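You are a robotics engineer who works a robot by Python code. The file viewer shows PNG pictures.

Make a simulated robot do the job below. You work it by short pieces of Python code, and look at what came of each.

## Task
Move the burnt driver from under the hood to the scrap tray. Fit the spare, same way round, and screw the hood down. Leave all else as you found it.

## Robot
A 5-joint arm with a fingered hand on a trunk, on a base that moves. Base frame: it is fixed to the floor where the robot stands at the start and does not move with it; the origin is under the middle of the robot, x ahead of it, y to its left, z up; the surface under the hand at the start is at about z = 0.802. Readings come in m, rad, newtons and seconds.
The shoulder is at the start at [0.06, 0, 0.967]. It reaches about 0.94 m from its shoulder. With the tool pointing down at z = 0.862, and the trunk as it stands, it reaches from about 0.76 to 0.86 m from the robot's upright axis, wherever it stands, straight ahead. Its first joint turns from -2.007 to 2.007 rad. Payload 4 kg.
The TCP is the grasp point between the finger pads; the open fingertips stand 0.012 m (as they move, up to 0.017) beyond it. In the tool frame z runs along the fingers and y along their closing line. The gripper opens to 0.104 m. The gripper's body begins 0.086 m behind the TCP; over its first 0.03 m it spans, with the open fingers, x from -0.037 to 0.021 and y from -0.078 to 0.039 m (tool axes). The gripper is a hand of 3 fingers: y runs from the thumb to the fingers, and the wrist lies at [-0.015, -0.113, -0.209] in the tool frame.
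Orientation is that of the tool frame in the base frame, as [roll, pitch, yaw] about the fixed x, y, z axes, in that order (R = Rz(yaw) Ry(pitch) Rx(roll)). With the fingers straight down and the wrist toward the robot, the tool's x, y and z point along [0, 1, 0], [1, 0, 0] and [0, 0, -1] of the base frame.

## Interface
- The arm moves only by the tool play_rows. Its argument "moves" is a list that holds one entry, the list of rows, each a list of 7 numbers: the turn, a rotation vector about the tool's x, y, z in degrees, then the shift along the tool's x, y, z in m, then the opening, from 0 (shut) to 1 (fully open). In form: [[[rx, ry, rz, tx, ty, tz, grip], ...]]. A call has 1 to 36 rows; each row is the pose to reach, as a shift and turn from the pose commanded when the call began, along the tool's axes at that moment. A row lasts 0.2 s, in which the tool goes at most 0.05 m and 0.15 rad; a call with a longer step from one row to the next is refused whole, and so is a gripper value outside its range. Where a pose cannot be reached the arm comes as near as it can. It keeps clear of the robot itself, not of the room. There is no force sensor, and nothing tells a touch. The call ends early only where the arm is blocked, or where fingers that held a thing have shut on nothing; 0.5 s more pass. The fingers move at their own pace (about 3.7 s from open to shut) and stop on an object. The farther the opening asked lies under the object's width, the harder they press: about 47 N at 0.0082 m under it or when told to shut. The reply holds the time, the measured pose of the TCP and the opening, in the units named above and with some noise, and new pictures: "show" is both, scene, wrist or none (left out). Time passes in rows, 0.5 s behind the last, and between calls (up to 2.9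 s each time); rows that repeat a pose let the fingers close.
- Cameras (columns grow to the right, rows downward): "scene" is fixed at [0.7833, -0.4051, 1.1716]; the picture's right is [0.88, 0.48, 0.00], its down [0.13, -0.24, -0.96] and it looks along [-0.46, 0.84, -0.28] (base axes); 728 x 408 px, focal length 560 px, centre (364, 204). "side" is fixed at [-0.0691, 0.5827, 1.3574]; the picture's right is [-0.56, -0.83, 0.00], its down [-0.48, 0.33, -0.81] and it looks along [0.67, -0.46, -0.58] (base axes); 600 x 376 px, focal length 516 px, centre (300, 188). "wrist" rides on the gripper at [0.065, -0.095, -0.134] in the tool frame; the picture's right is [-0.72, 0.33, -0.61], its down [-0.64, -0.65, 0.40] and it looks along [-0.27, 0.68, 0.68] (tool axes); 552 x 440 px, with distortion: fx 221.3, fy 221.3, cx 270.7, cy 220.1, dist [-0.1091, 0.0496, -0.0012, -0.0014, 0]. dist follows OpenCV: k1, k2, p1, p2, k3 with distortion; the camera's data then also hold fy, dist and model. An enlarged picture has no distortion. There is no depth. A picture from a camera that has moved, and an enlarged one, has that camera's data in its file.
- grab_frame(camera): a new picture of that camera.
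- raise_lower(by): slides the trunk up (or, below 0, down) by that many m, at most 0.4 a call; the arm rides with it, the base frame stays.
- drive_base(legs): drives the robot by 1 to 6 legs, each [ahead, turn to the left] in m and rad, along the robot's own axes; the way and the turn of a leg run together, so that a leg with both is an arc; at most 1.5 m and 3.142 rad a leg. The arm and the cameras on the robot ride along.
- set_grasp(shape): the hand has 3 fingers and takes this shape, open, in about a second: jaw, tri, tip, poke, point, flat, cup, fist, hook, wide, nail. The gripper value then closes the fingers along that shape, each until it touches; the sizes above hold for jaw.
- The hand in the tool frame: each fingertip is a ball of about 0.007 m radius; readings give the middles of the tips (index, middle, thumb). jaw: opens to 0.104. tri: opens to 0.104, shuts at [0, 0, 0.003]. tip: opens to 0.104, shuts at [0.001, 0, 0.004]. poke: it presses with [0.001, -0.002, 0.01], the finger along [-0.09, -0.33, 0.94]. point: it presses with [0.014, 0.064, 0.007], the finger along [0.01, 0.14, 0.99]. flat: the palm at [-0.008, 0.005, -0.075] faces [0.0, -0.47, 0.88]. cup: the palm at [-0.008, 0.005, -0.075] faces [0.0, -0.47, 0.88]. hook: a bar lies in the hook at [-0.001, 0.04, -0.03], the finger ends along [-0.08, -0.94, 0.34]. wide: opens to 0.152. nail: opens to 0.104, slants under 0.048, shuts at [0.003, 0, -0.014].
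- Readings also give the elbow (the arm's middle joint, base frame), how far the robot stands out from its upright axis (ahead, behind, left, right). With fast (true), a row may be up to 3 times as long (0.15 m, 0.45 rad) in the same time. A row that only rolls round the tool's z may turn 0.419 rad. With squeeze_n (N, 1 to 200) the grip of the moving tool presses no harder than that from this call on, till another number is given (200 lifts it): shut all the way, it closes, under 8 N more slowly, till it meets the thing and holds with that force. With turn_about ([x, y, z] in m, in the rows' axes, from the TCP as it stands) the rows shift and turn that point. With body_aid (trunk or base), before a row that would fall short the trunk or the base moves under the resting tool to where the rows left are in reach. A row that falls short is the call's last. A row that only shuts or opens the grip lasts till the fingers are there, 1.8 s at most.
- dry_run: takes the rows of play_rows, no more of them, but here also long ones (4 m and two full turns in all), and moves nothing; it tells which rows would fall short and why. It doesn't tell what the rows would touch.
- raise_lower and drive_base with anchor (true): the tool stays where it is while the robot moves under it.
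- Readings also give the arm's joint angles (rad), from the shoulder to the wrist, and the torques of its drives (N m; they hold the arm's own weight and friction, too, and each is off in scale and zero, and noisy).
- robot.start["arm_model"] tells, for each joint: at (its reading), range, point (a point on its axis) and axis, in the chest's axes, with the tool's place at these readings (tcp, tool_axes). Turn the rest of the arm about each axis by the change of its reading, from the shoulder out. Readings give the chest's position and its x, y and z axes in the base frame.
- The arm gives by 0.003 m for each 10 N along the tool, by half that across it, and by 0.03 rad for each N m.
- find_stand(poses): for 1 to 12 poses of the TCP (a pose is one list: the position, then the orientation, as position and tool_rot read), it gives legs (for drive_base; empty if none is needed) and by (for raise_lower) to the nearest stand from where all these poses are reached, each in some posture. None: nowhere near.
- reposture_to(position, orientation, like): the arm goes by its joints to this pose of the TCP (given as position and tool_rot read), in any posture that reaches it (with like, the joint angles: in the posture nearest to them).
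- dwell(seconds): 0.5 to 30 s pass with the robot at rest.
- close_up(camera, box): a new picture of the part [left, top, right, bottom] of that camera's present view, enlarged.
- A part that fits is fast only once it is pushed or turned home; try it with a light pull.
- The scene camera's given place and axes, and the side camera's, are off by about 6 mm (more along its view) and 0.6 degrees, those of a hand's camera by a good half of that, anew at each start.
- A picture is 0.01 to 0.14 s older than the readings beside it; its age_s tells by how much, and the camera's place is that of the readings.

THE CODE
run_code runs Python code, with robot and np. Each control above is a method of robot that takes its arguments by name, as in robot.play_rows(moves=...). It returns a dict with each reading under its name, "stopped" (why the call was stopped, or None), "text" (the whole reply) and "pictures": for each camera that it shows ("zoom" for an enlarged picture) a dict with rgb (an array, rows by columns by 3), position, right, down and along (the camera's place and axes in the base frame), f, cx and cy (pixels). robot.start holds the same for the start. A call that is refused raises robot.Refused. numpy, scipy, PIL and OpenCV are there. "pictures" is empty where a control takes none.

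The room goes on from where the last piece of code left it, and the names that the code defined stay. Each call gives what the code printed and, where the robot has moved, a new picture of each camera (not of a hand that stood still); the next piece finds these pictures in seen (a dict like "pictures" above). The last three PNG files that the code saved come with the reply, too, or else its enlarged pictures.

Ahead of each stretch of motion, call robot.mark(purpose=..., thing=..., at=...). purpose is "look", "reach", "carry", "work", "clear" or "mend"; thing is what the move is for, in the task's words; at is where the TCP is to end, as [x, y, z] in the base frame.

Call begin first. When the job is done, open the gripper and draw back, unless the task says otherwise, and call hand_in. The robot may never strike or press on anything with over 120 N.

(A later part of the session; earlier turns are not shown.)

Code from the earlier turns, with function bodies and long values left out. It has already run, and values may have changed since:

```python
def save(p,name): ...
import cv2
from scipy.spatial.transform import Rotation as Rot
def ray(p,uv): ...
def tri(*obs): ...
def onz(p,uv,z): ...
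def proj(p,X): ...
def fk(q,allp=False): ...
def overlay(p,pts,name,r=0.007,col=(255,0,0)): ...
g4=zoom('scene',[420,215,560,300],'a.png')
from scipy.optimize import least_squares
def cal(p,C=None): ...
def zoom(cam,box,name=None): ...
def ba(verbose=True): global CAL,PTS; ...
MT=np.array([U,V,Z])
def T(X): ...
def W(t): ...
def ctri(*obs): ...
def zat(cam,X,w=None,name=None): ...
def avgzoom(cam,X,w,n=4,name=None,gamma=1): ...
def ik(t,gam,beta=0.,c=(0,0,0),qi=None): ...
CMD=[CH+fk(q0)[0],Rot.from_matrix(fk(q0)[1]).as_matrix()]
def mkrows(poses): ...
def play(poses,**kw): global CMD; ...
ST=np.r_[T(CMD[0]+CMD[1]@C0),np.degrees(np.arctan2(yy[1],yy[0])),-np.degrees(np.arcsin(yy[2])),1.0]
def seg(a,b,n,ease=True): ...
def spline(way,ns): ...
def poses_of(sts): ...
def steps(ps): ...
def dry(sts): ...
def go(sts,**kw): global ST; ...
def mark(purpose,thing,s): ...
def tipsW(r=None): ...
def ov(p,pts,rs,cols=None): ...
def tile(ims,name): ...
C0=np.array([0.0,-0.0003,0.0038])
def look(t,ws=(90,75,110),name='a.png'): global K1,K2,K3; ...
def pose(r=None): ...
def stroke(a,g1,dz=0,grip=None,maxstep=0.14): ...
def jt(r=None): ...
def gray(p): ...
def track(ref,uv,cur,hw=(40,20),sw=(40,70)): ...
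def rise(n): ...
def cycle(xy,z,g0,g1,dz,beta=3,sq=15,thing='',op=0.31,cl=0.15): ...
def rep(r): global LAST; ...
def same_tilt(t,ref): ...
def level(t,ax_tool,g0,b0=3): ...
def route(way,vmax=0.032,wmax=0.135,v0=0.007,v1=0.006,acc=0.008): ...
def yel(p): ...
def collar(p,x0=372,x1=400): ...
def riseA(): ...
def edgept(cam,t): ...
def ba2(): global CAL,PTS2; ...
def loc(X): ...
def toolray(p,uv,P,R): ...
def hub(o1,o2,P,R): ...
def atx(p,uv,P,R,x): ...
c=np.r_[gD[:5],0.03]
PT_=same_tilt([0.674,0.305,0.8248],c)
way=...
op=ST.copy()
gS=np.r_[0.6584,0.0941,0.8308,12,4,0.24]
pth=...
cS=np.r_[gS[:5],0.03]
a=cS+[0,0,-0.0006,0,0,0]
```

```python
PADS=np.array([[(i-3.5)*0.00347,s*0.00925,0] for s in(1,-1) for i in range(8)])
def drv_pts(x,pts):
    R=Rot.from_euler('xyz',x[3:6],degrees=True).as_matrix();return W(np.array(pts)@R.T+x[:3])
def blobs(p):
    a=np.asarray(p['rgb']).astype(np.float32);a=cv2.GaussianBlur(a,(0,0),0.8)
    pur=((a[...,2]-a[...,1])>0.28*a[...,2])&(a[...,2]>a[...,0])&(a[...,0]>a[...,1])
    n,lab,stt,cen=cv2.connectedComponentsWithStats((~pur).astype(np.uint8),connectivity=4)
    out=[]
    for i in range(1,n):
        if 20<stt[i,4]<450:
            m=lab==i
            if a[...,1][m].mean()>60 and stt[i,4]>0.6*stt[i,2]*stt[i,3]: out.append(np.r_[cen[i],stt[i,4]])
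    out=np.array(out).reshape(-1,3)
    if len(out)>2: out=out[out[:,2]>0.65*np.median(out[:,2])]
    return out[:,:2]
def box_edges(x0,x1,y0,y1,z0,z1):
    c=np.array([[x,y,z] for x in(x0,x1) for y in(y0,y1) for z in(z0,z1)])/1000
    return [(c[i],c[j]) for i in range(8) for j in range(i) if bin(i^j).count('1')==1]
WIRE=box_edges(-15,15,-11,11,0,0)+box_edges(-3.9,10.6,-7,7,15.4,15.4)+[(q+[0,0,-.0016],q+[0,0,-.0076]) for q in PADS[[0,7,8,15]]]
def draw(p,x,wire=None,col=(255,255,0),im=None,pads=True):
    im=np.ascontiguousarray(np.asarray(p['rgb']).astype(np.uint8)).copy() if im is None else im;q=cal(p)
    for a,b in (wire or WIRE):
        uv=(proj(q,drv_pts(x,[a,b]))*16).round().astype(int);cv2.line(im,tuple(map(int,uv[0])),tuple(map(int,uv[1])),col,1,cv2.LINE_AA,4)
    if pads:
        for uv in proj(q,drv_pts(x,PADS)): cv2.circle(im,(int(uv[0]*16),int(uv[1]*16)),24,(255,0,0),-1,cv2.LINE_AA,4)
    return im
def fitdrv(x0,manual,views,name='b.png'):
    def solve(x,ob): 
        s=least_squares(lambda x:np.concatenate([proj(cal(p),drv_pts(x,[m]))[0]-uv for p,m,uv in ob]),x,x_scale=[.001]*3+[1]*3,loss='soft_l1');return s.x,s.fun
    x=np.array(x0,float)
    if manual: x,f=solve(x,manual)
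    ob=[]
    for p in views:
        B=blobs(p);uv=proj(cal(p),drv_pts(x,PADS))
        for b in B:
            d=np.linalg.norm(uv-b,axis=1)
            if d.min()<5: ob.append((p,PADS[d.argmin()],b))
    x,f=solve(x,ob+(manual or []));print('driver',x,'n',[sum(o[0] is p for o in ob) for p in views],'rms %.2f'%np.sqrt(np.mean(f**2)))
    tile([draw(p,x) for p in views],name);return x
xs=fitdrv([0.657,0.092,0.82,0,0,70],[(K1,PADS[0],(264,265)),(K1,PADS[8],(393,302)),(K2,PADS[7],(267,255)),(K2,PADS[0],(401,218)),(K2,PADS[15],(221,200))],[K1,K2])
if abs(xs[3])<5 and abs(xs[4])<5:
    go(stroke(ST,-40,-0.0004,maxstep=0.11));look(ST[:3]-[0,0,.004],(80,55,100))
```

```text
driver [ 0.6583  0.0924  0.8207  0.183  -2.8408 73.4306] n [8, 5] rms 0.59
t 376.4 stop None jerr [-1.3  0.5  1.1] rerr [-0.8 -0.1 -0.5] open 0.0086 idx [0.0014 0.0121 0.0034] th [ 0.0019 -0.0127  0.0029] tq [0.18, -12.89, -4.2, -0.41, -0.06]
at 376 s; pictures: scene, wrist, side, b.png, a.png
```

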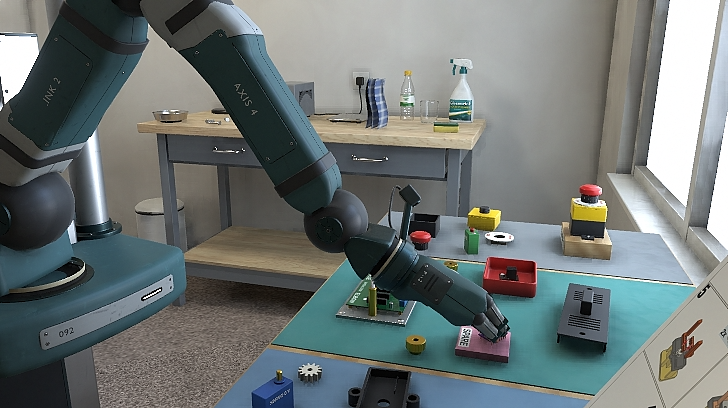

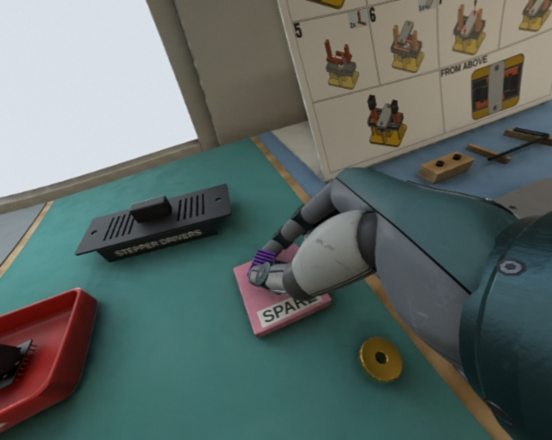

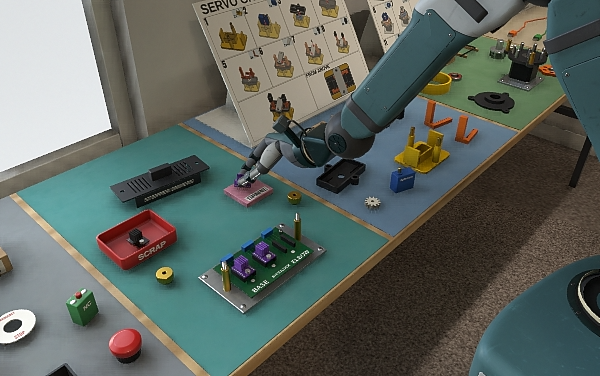

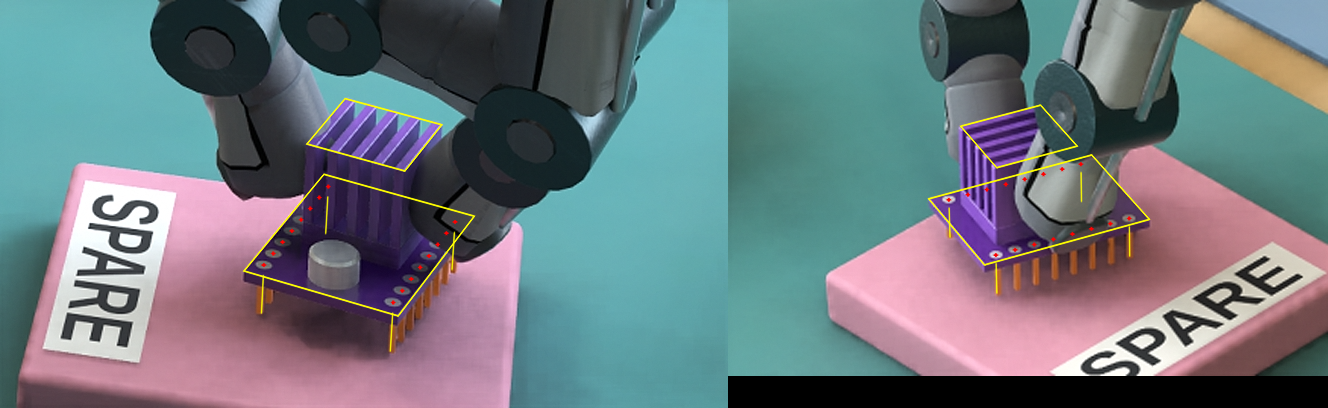

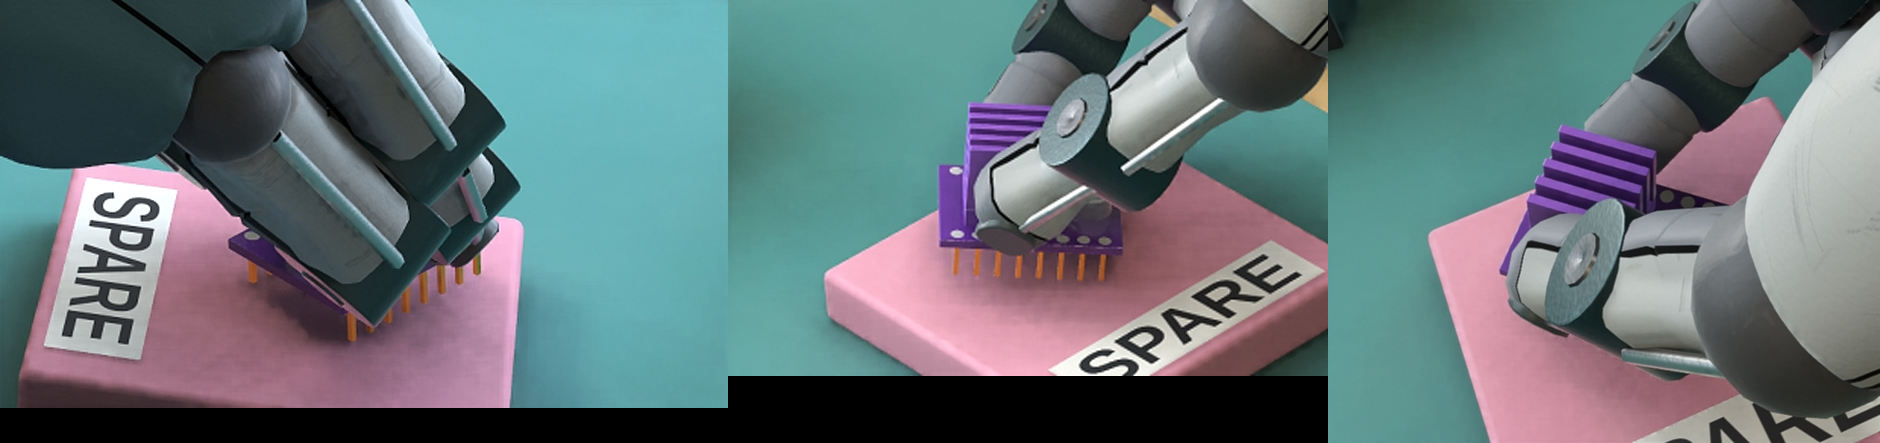

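```python
xs=fitdrv([0.657,0.092,0.82,0,0,49],[(K1,PADS[0],(253,237)),(K1,PADS[8]-[0,0,.0076],(352,339)),(K1,PADS[0]-[0,0,.0076],(253,282)),(K1,PADS[15]-[0,0,.0076],(477,273)),(K2,PADS[7],(229.5,234)),(K2,PADS[0],(376,241)),(K2,PADS[15],(228,171))],[K2])
hs=T(drv_pts(np.r_[xs[:3],0,0,xs[5]],[[0.0034,0,0]]))[0];print(hs)
op=ST.copy();op[5]=0.29
g2=np.r_[hs[0]+0.0007,hs[1]-0.0006,0.8345,xs[5],5,0.27]
mark('reach','spare driver',g2-[0,0,.003,0,0,0])
sw=stroke(op,g2[3],0)
for i,s in enumerate(sw):
    k=(i+1)/len(sw);s[[0,1,4]]=op[[0,1,4]]+(g2-op)[[0,1,4]]*k;s[2]=op[2]+(g2[2]-op[2])*min(1,3*k)
go([op]+sw);look(ST[:3]-[0,0,.007],(80,55,100))
```

```text
driver [ 0.6587  0.0937  0.8215  0.2732 -7.305  49.3195] n [3] rms 0.65
[0.6609 0.0963 0.8215]
t 381.3 stop None jerr [-1.1  1.3  0.2] rerr [-1.6  0.8 -1.2] open 0.0285 idx [-0.0001  0.0228  0.0046] th [ 0.     -0.0238  0.0037] tq [-0.04, -14.61, -6.38, -0.52, 0.2]
at 381 s; pictures: scene, wrist, side, b.png, a.png
```

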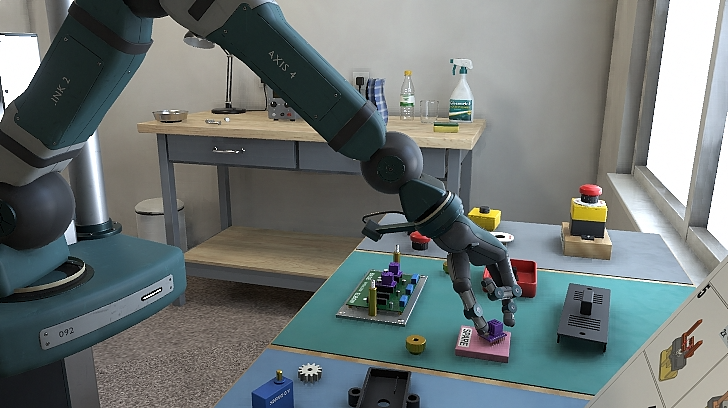

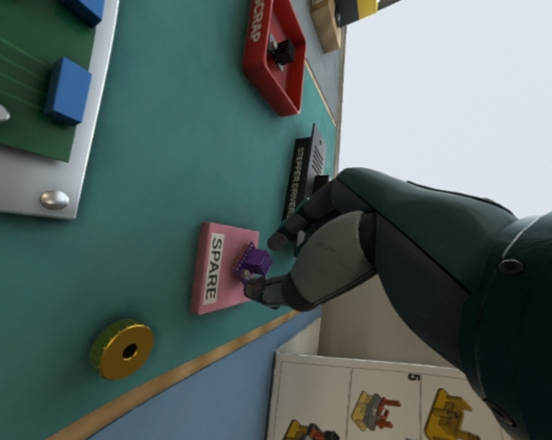

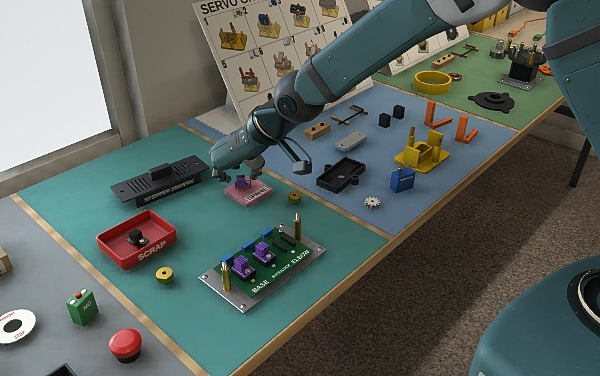

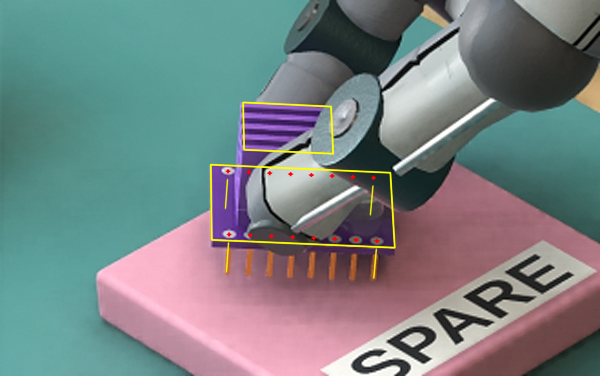

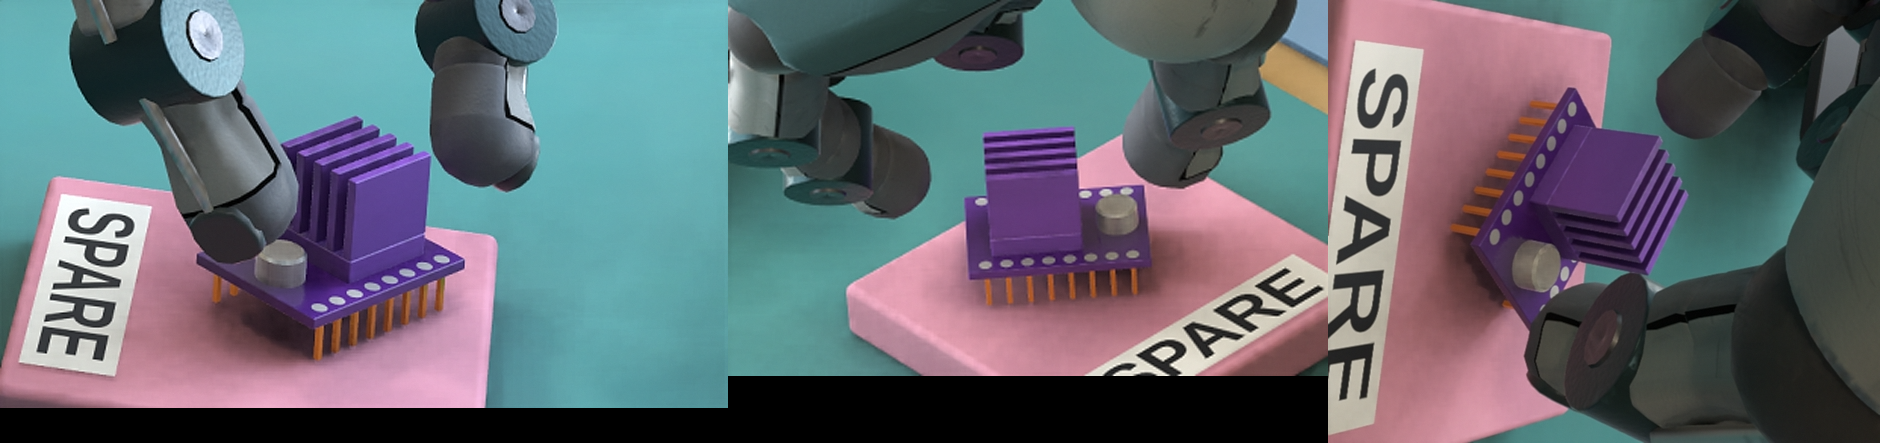

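```python
xs=fitdrv([0.657,0.092,0.82,0,0,49],[(K1,PADS[8],(319,307)),(K1,PADS[15],(441,259)),(K2,PADS[7],(257,265)),(K2,PADS[0],(405,254)),(K2,PADS[15],(253,202))],[K1,K2])
hs=T(drv_pts(xs,[[0.0034,0,0]]))[0];print(hs)
ti=T(ctri((K1,(482,140)),(K2,(163,172)))[0]);tt=T(ctri((K1,(243,200)),(K2,(437,148)))[0]);print(ti,tt,(ti+tt)/2,ST)
mid=(ti+tt)/2;fkm=T(jt()[0]+jt()[1]@C0);est=(mid+fkm)/2
g2=np.r_[ST[:2]+hs[:2]-est[:2],0.8316,xs[5],5,0.27];print(g2)
c2=np.r_[g2[:5],0.03]
go([g2,c2,c2],squeeze_n=3)
mark('work','spare driver',np.r_[g2[:3],-10,5])
sw=stroke(c2+[0,0,-0.0006,0,0,0],-10.2,-0.0006,maxstep=0.11)
for i,s in enumerate(sw): s[0]-=0.003*(i+1)/len(sw)
go(sw);look(ST[:3]-[0,0,.004],(80,55,100))
```

```text
driver [ 0.6576  0.0936  0.8202  0.7733  0.0703 50.6951] n [8, 8] rms 0.21
[0.6598 0.0962 0.8202]
[0.6767 0.112  0.8316] [0.6461 0.0788 0.8343] [0.6614 0.0954 0.833 ] [ 0.6616  0.0957  0.8345 49.3195  5.      0.29  ]
[ 0.6605  0.0957  0.8316 50.6951  5.      0.27  ]
t 382.8 stop None jerr [-1.2  1.  -0.9] rerr [-0.9  1.4 -1.4] open 0.0115 idx [0.001  0.013  0.0037] th [ 0.0003 -0.0128  0.0027] tq [-0.56, -14.81, -6.26, -0.56, 0.18]
t 386.0 stop None jerr [-1.   0.5  1.1] rerr [-0.9  1.4 -0.3] open 0.0117 idx [0.001  0.013  0.0037] th [ 0.0003 -0.0128  0.0027] tq [-0.26, -14.85, -6.21, -0.34, 0.15]
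at 386 s; pictures: scene, wrist, side, b.png, a.png
```

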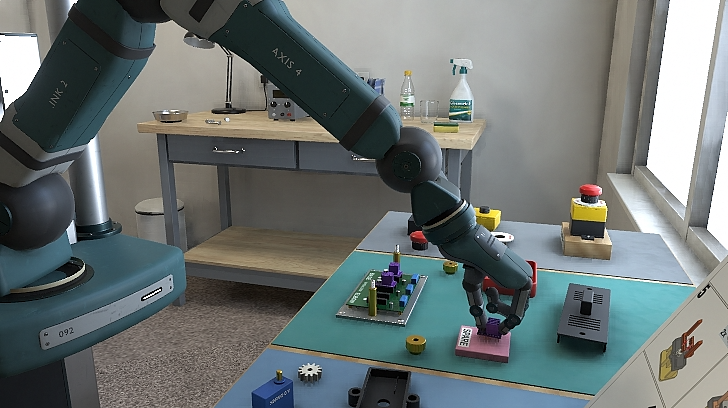

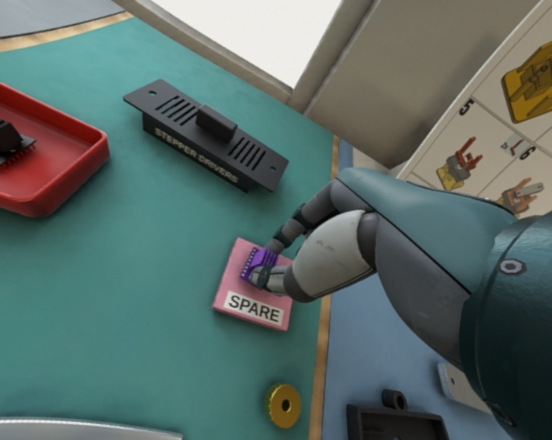

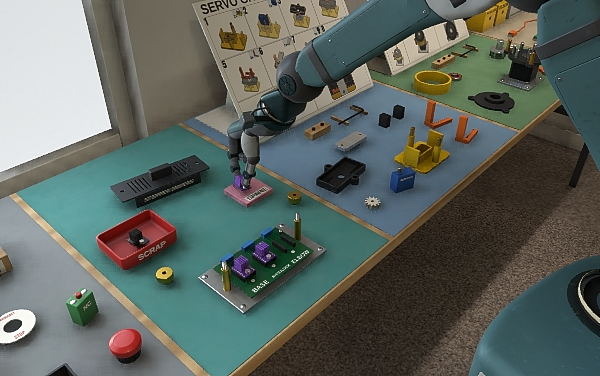

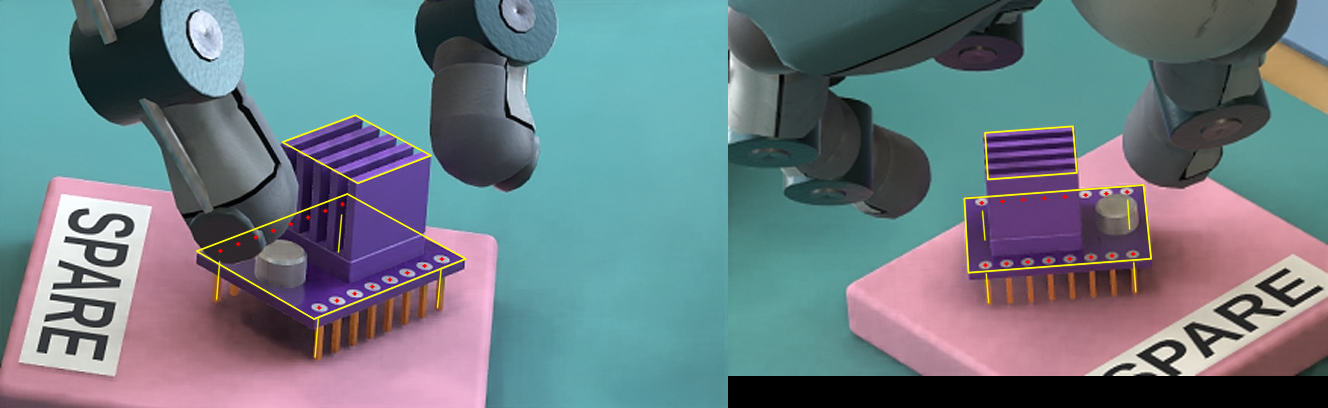

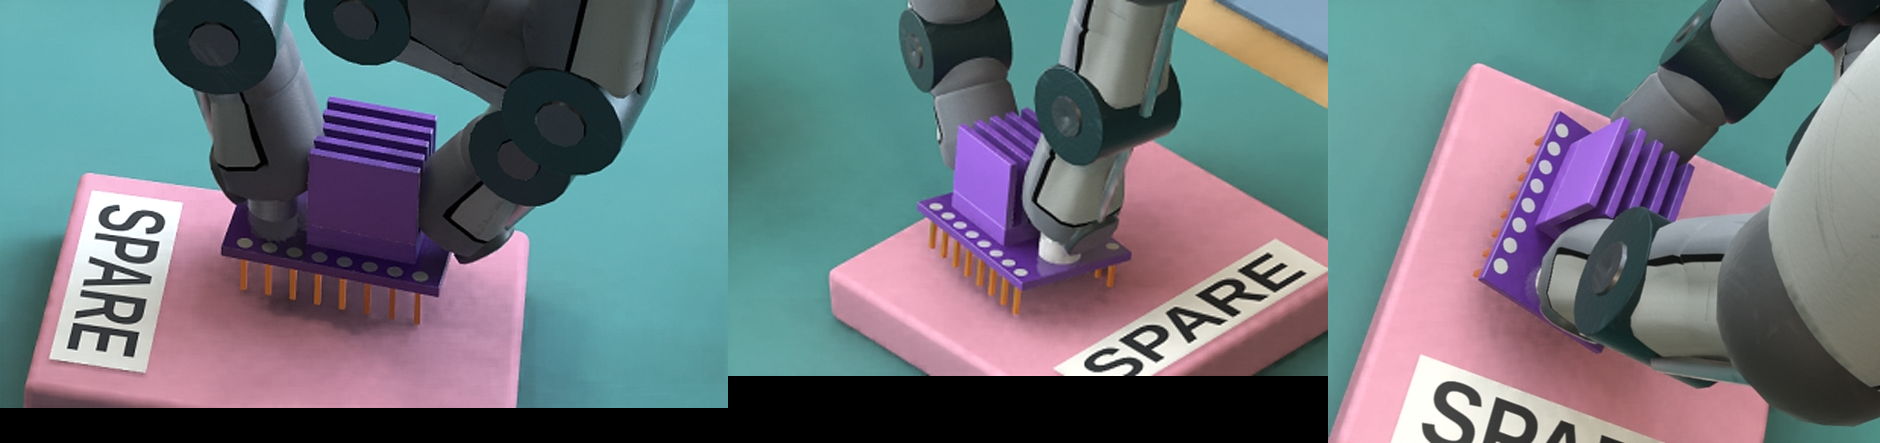

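```python
xs=fitdrv([0.655,0.095,0.82,5,0,-10],[(K1,PADS[8],(244,243)),(K1,PADS[15],(420,276)),(K2,PADS[7],(207,207)),(K2,PADS[0],(293,272)),(K2,PADS[8],(384,246))],[K1,K2])
print(ST,T(drv_pts(xs,[[0.0034,0,0.011]])))
# reference: the neighbouring seated driver and the empty socket
s1=avgzoom('scene',W([0.492,0.185,0.826]),70,3,None,1);s2=avgzoom('side',W([0.492,0.18,0.826]),60,3,None,1)
xsh=fitdrv([0.4918,0.1994,0.8246,0,0,0.1],None,[s1,s2],'c.png')
s3=avgzoom('scene',W([0.492,0.157,0.823]),40,6,None,0.5);s4=avgzoom('side',W([0.492,0.157,0.823]),35,6,None,0.5)
SW=box_edges(-15,15,7.25,11.25,-1.6,-1.6)+box_edges(-15,15,-11.25,-7.25,-1.6,-1.6)
tile([s3['rgb'],s4['rgb']],'a.png')
```

```text
driver [ 0.6548  0.0994  0.8217 10.1945 -0.1663 -6.4633] n [2, 8] rms 0.27
[  0.6575   0.0957   0.8304 -10.2      5.       0.03  ] [[0.658  0.0971 0.8326]]
driver [0.4917 0.1994 0.8248 0.112  0.1    0.0654] n [9, 12] rms 0.41
at 386 s; pictures: b.png, c.png, a.png
```

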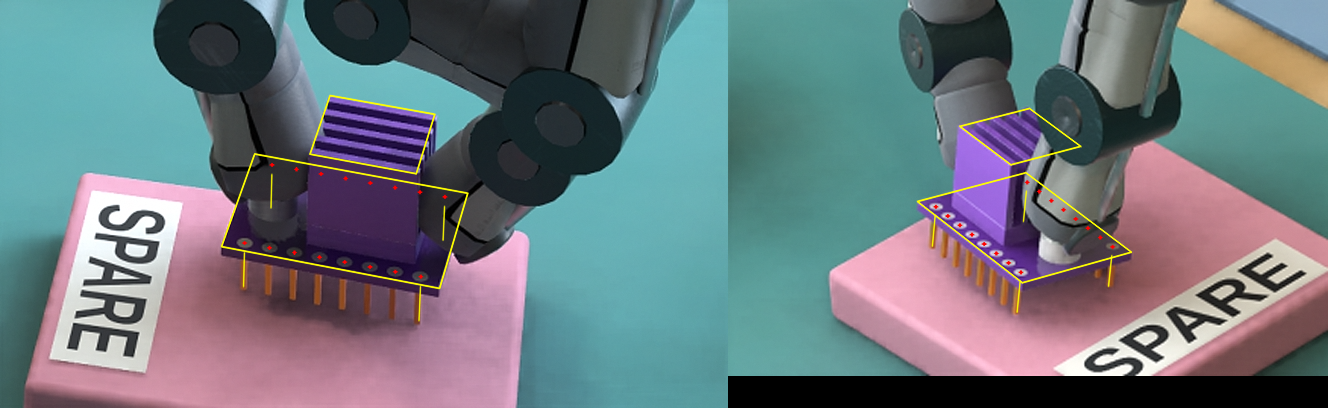

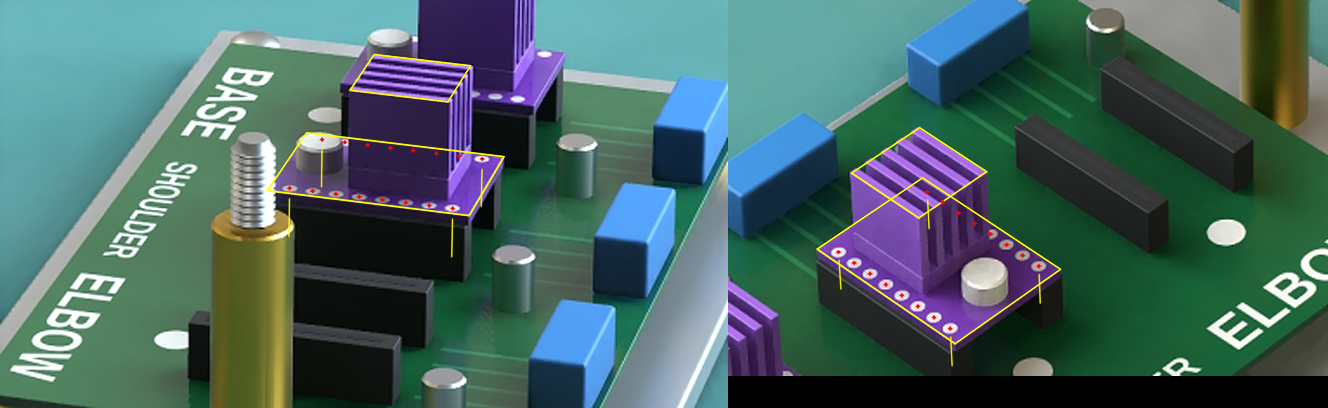

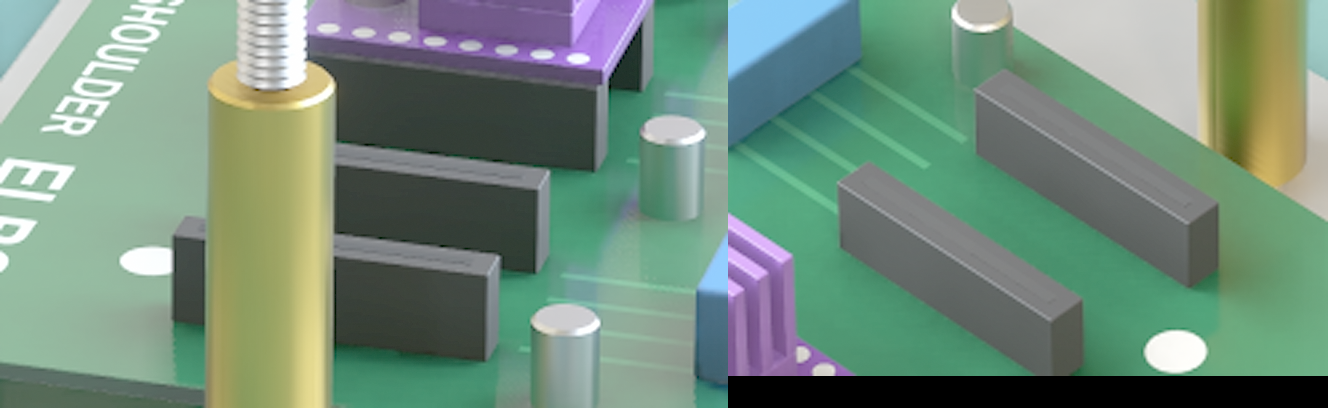

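```python
for n,a,b in [('-v strip +u outer',(486,275),(277,69)),('-v strip +u inner',(499,256),(247,91)),('+v strip +u inner',(537,189),(141,163)),('+v strip +u outer',(549,170),(110,184)),('-v strip -u outer',(172,234),(490,201)),('-v strip -u inner',(187,216),(460,225))]:
    X,e=ctri((s3,a),(s4,b));print(n,T(X),e)
a=ST+[0,0,-0.0005,-4,0,0];op=a.copy();op[5]=0.22
go([a,a,op]);look(ST[:3]-[0,0,.004],(80,55,100))
```

```text
-v strip +u outer [0.5062 0.1458 0.8229] [0.0, 0.0]
-v strip +u inner [0.5062 0.1502 0.8228] [0.0001, 0.0001]
+v strip +u inner [0.5061 0.1649 0.8229] [0.0, 0.0]
+v strip +u outer [0.5061 0.1692 0.8229] [0.0001, 0.0001]
-v strip -u outer [0.4772 0.1457 0.823 ] [0.0, 0.0]
-v strip -u inner [0.4772 0.1501 0.8228] [0.0001, 0.0001]
t 387.6 stop None jerr [-1.8  1.  -1.5] rerr [-0.4  0.7 -2.3] open 0.0218 idx [0.0006 0.0182 0.0045] th [ 0.0001 -0.0189  0.0032] tq [-0.67, -15.72, -6.43, -0.53, 0.14]
at 388 s; pictures: scene, wrist, side, a.png
```

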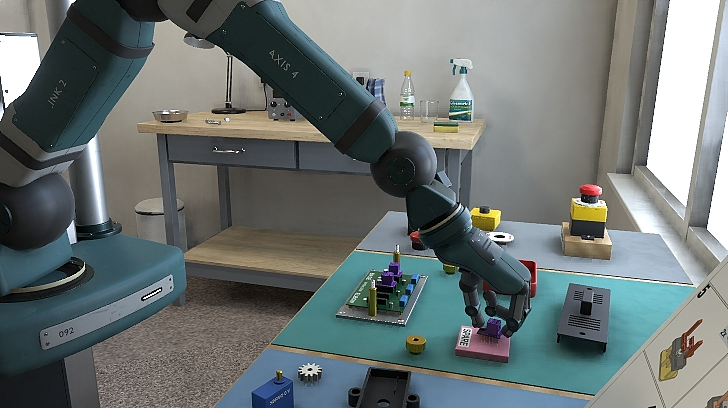

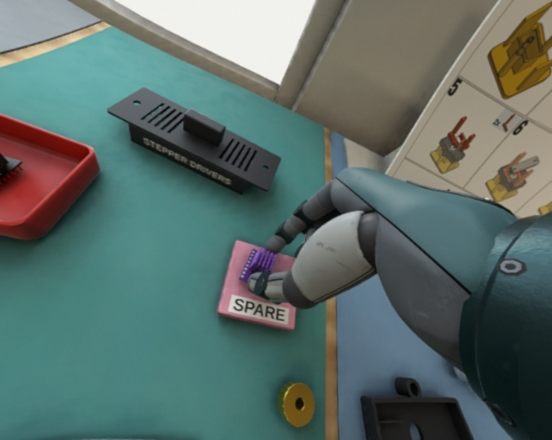

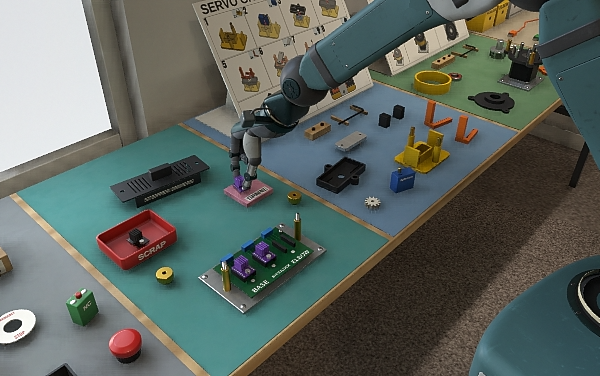

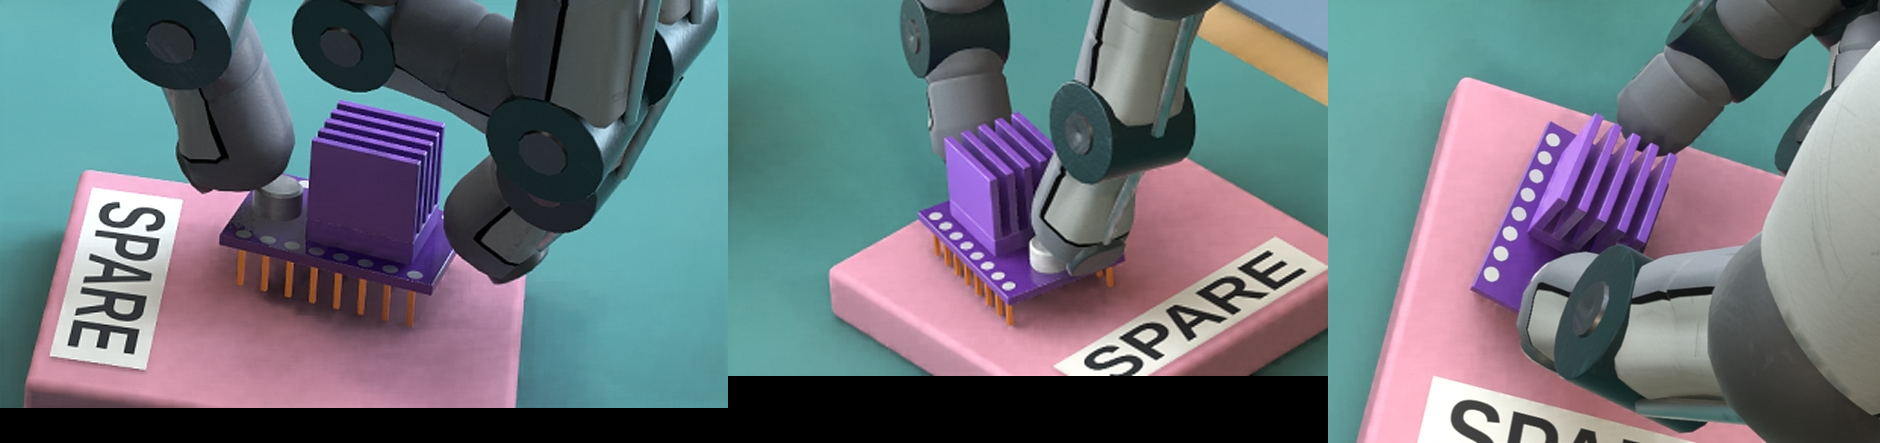

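```python
xs=fitdrv([0.655,0.099,0.82,0,0,-10],[(K1,PADS[8],(243,233)),(K1,PADS[15],(414,274)),(K2,PADS[7],(207,216)),(K2,PADS[0],(281,286))],[K1,K2])
hs=T(drv_pts(xs,[[0.0034,0,0]]))[0];print(hs)
SOCK=np.array([0.4917,0.1575,0.8247,0,0,0.1])
g3_=same_tilt([hs[0]+0.0008,hs[1]-0.0007,0.8318],c);g3_[5]=0.22;print(g3_)
c3=np.r_[g3_[:5],0.03]
mark('reach','spare driver',g3_)
go([ST+(g3_-ST)*[.5,.5,1,.5,.5,0],g3_,g3_,c3],squeeze_n=20);look(ST[:3]-[0,0,.004],(80,55,100))
xs2=fitdrv(xs,None,[K1,K2],'c.png')
```

```text
driver [  0.6551   0.1      0.8202   0.9522   0.1026 -11.6446] n [1, 8] rms 0.24
[0.6584 0.0993 0.8202]
[ 0.6592  0.0986  0.8318 -9.7965  5.      0.22  ]
t 389.6 stop None jerr [-0.2  1.1  0.4] rerr [-0.7  0.8 -1.3] open 0.0109 idx [0.0009 0.0121 0.0046] th [-0.0001 -0.0116  0.0029] tq [-0.42, -15.41, -6.5, -0.56, 0.12]
driver [  0.7784   0.0019   0.7118 -17.3816  -8.8004  -3.1503] n [0, 7] rms 0.06
at 390 s; pictures: scene, wrist, side, b.png, a.png, c.png
```

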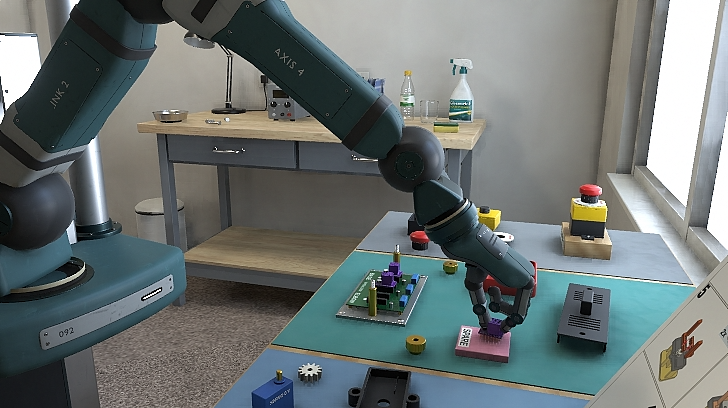

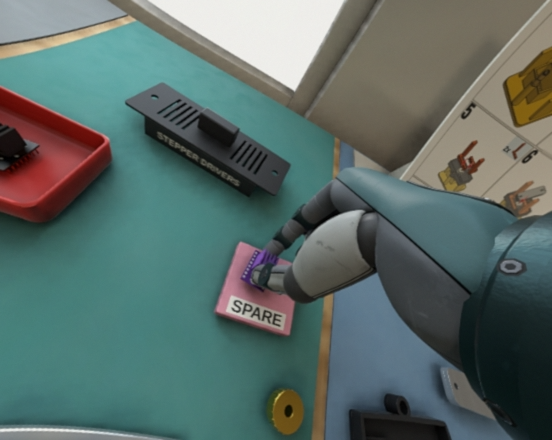

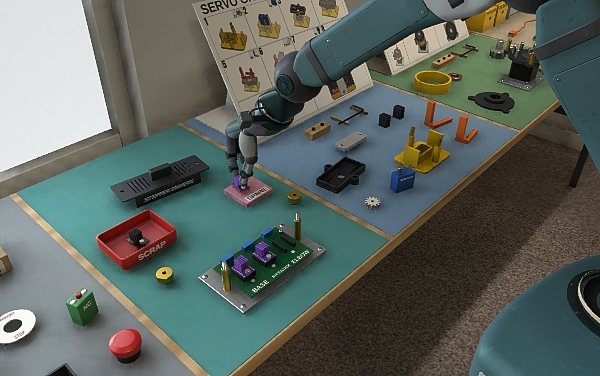

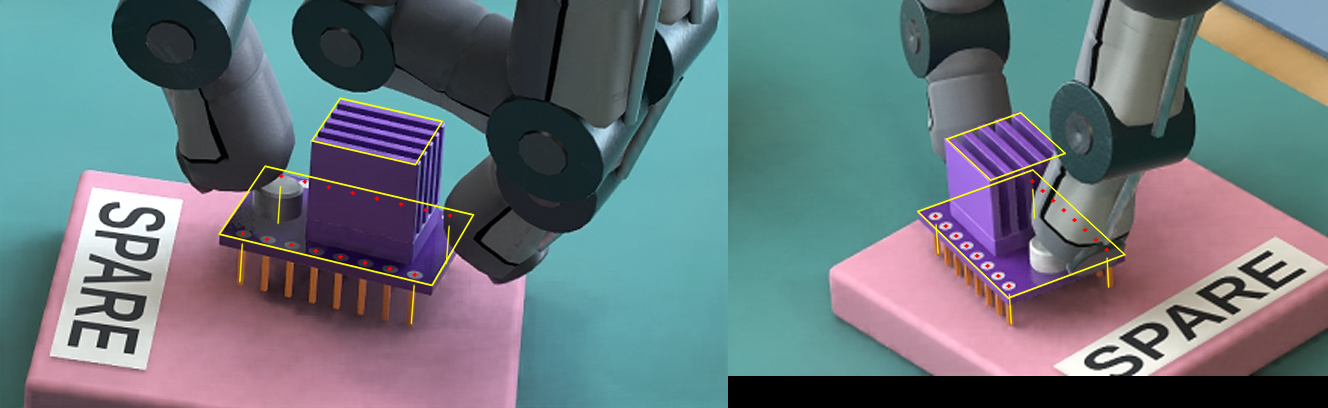

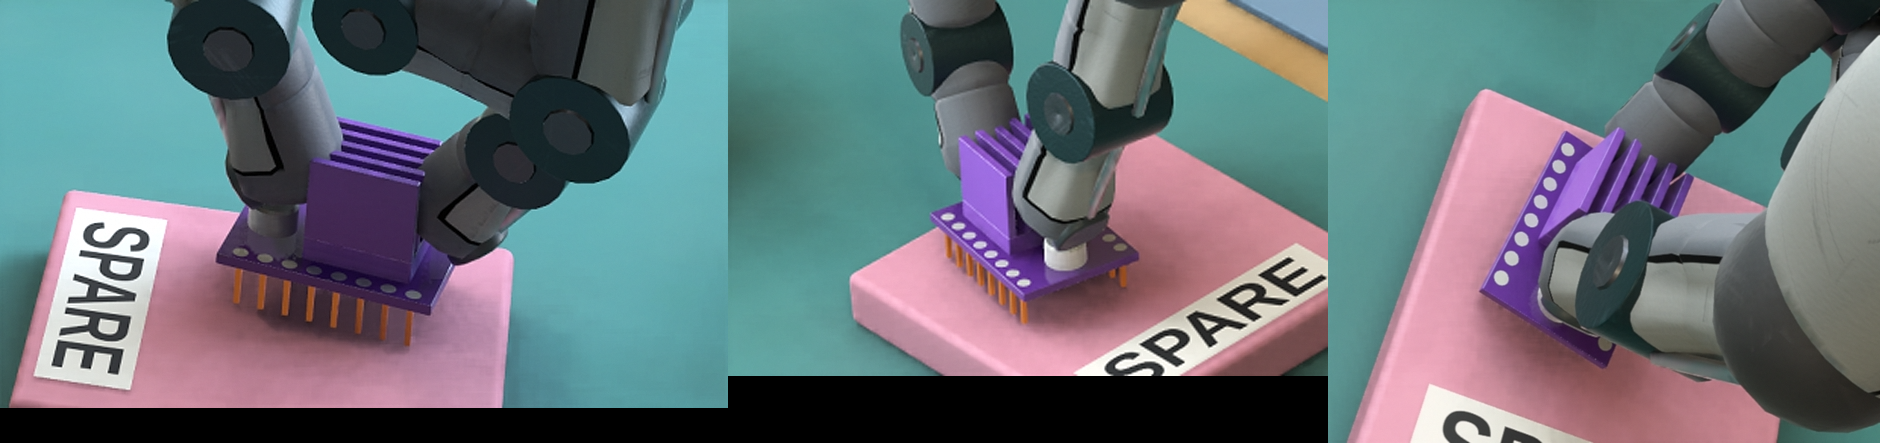

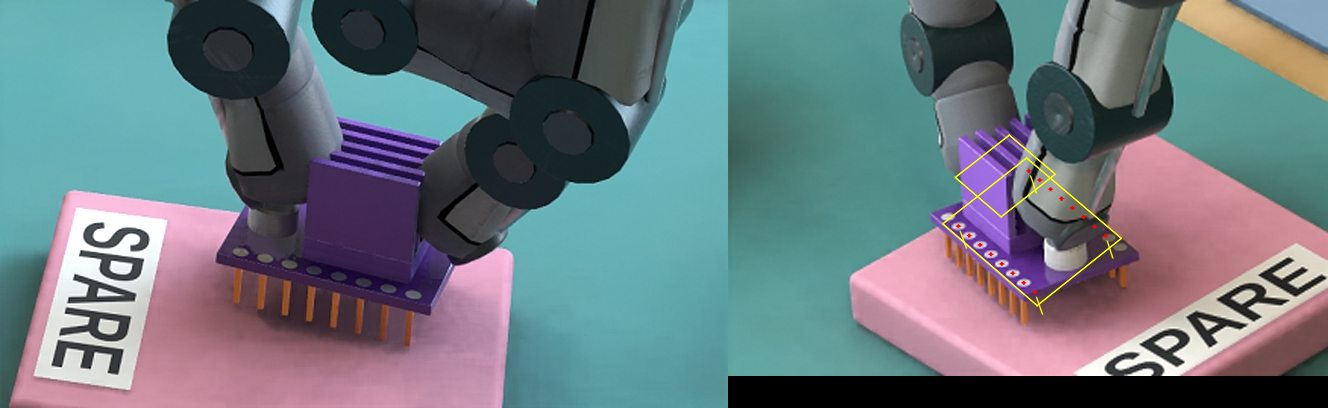

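```python
def blobs(p):
    g=np.log(np.asarray(p['rgb']).astype(np.float32)[...,1]+8)
    d=cv2.GaussianBlur(g,(0,0),3.0)-cv2.GaussianBlur(g,(0,0),5.5)
    mx=(d==cv2.dilate(d,np.ones((9,9))))&(d>0.09);out=[]
    for j,i in zip(*np.where(mx)):
        if 3<j<d.shape[0]-4 and 3<i<d.shape[1]-4:
            H=np.array([[d[j,i+2]-2*d[j,i]+d[j,i-2],(d[j+2,i+2]+d[j-2,i-2]-d[j+2,i-2]-d[j-2,i+2])/4],[0,d[j+2,i]-2*d[j,i]+d[j-2,i]]]);H[1,0]=H[0,1]
            ev=np.linalg.eigvalsh(H)
            if ev[1]<0.2*ev[0]:
                o=-2*np.linalg.solve(H,[(d[j,i+2]-d[j,i-2])/2,(d[j+2,i]-d[j-2,i])/2]);out.append([i+o[0],j+o[1]])
    return np.array(out).reshape(-1,2)
xs2=fitdrv(xs,[(K1,PADS[8],(240,252)),(K1,PADS[15],(412,294)),(K2,PADS[7],(219,217)),(K2,PADS[0],(295,283)),(K2,PADS[8],(392,247))],[K1,K2],'c.png')
def plan_to(xnow,xgoal,w=(1,1,1.3)):
    Rn=MT.T@Rot.from_euler('xyz',xnow[3:],degrees=True).as_matrix();Rg=MT.T@Rot.from_euler('xyz',xgoal[3:],degrees=True).as_matrix()
    pt=CMD[1].T@(W(xnow[:3])-CMD[0]);Rt=CMD[1].T@Rn
    def f(s):
        p,R,_=ik(s[:3],s[3],s[4],C0)
        return np.r_[(T(p+R@pt)-xgoal[:3])*1e4,np.degrees(T(Rot.from_matrix(R@Rt@Rg.T).as_rotvec()))*w]
    s0=same_tilt(ST[:3]+xgoal[:3]-xnow[:3],ST)[:5]
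    s=least_squares(f,s0,x_scale=[.001]*3+[1,1]);print('plan',s.x,'resid deg',s.fun[3:]/w);return np.r_[s.x,ST[5]]
goal=plan_to(xs2,SOCK)
```

```text
driver [  0.6567   0.1001   0.8209   2.6376   1.3873 -10.3454] n [6, 10] rms 0.50
plan [0.4943 0.1566 0.8356 1.3974 4.2589] resid deg [2.0013 0.6575 0.7776]
at 390 s; pictures: c.png
```

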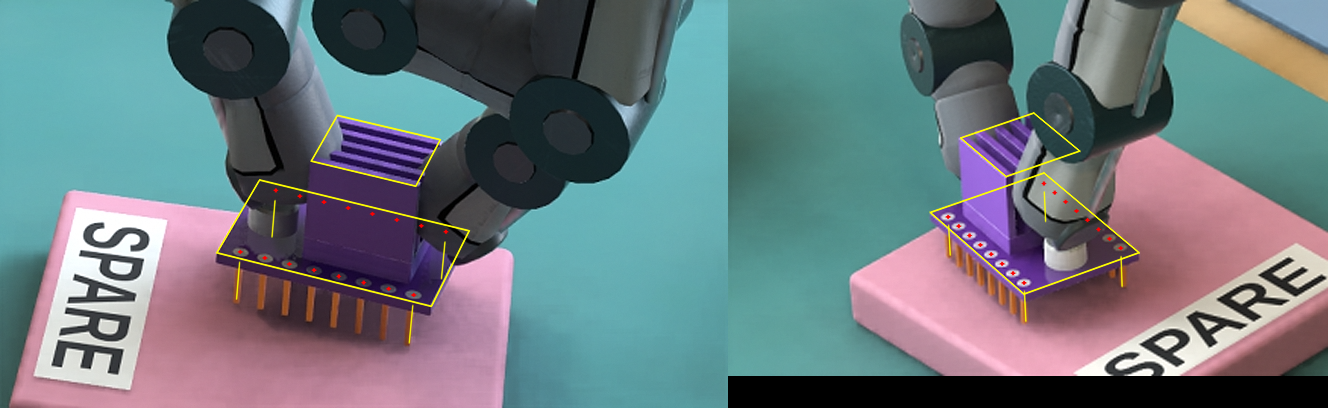

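```python
mark('carry','spare driver',goal)
pre=goal+[0,0,0.0095,0,0,0]
way=[ST,ST+[0,0,.014,0,0,0],same_tilt([0.62,0.12,0.868],ST),same_tilt([0.515,0.156,0.872],goal),pre+[0,0,.012,0,0,0],pre]
go(route(way,v0=.003,v1=.002));look([0.4935,0.1575,0.833],(65,50,100))
tile([draw(k,SOCK+[0,0,.0095,2,.6,.8]) for k in(K1,K2)],'b.png')
```

```text
t 392.3 stop None jerr [-0.6  0.6 -0.2] rerr [-0.9  0.9 -1.9] open 0.0109 idx [0.0009 0.0121 0.0046] th [-0.0001 -0.0116  0.0029] tq [-0.25, -10.36, -6.11, -0.53, 0.12]
at 392 s; pictures: scene, wrist, side, a.png, b.png
```

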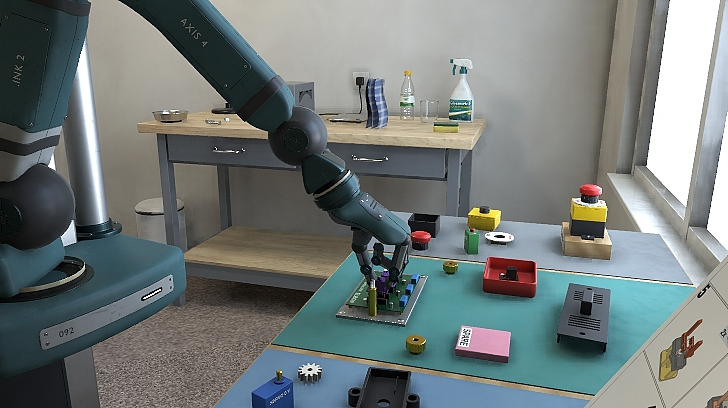

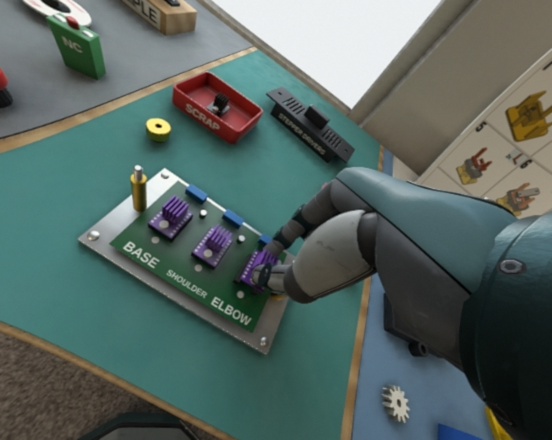

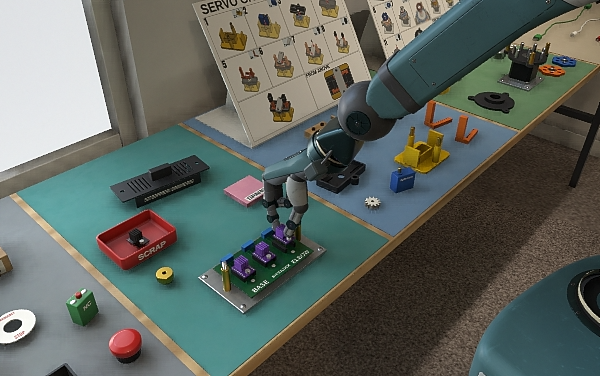

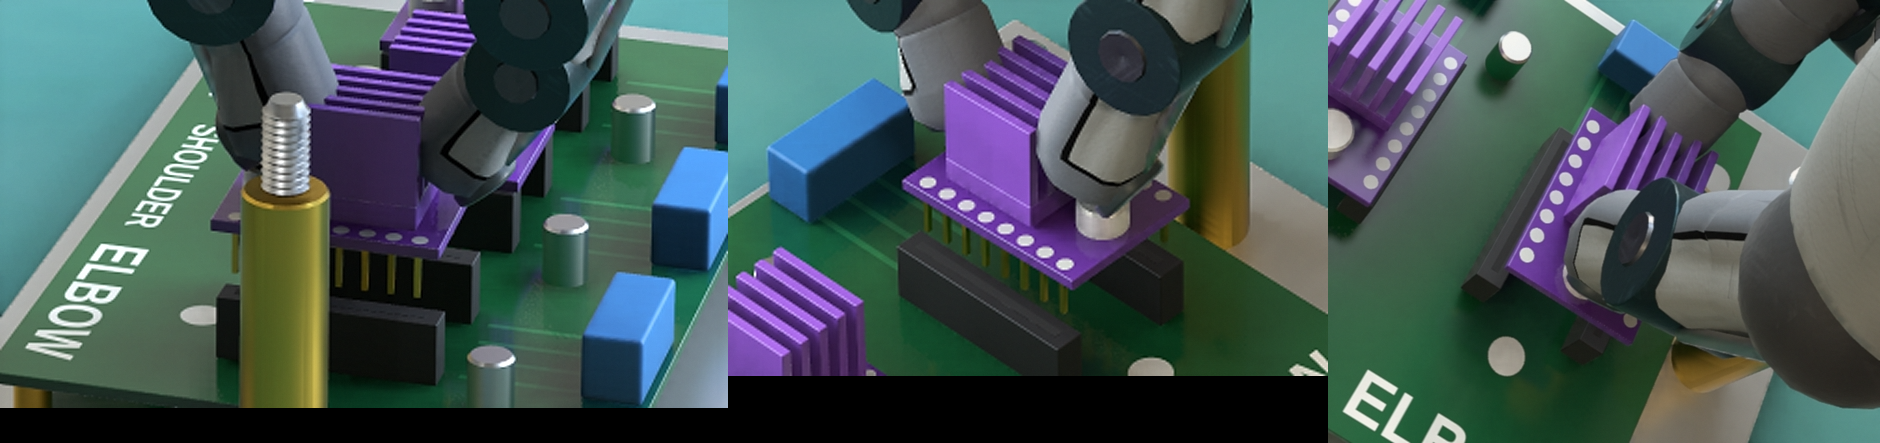

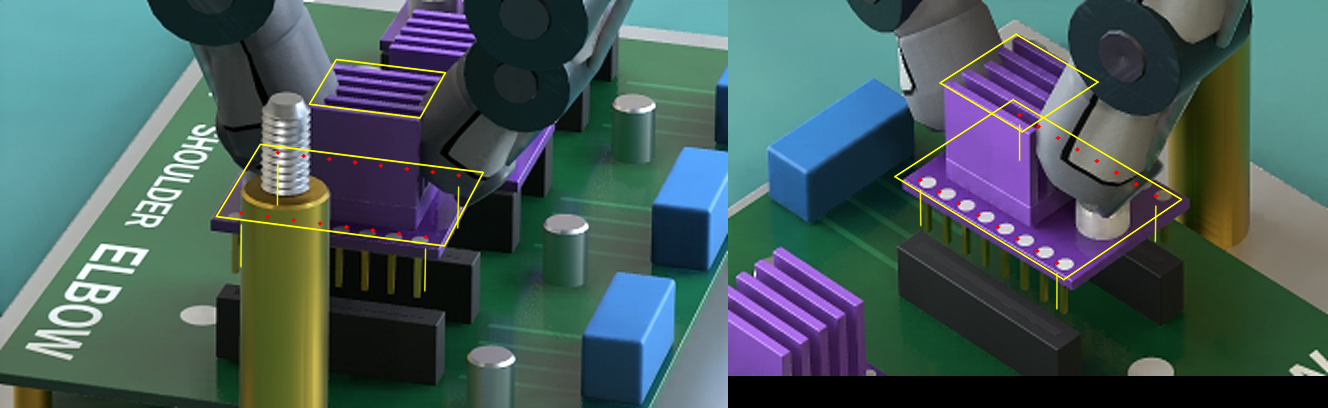

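```python
PIN=PADS-[0,0,.0076]
xs3=fitdrv(SOCK+[0,0,.0095,2,.6,.8],[(K1,PADS[8],(236,216)),(K1,PADS[15],(419,240)),(K2,PADS[7],(199,182)),(K2,PADS[0],(337,264)),(K2,PADS[8],(434,195))],[K1,K2],'c.png')
def pinerr(x): print('pin err mm',((T(drv_pts(x,PIN[[0,7,8,15]]))-T(drv_pts(SOCK,PIN[[0,7,8,15]])))*1000).round(2).tolist())
pinerr(xs3)
tgt=SOCK+[0,-0.0001,0.0072,0,0,0]
s=plan_to(xs3,tgt);print((s-ST)[:3]*1000)
assert np.abs(s-ST)[:2].max()<0.003
go([(ST+s)/2,s,s]);look([0.4935,0.1575,0.833],(65,50,100))
xs4=fitdrv(tgt+[0,0,0,1.5,.3,.6],None,[K1,K2],'b.png');pinerr(xs4)
```

```text
driver [0.491  0.1568 0.8339 1.7568 0.8022 1.3876] n [2, 5] rms 1.05
pin err mm [[-0.98, -0.79, 9.68], [-0.99, -0.25, 9.34], [-0.57, -0.78, 9.12], [-0.58, -0.23, 8.78]]
plan [0.4949 0.1572 0.8431 0.9724 4.1334] resid deg [2.1159 0.696  0.8279]
[ 0.6431  0.5436 -2.0191]
t 393.1 stop None jerr [-0.7  0.6  0.4] rerr [-1.1 -0.1 -0.1] open 0.0109 idx [0.0009 0.0121 0.0046] th [-0.0001 -0.0116  0.0029] tq [-0.94, -10.05, -5.9, -0.55, 0.17]
driver [ 0.4919  0.1567  0.8321  0.9009  0.6657 -1.233 ] n [2, 3] rms 1.41
pin err mm [[0.29, -0.37, 7.66], [0.28, -0.94, 7.38], [-0.15, -0.36, 7.37], [-0.15, -0.93, 7.09]]
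at 393 s; pictures: scene, wrist, side, c.png, a.png, b.png
```

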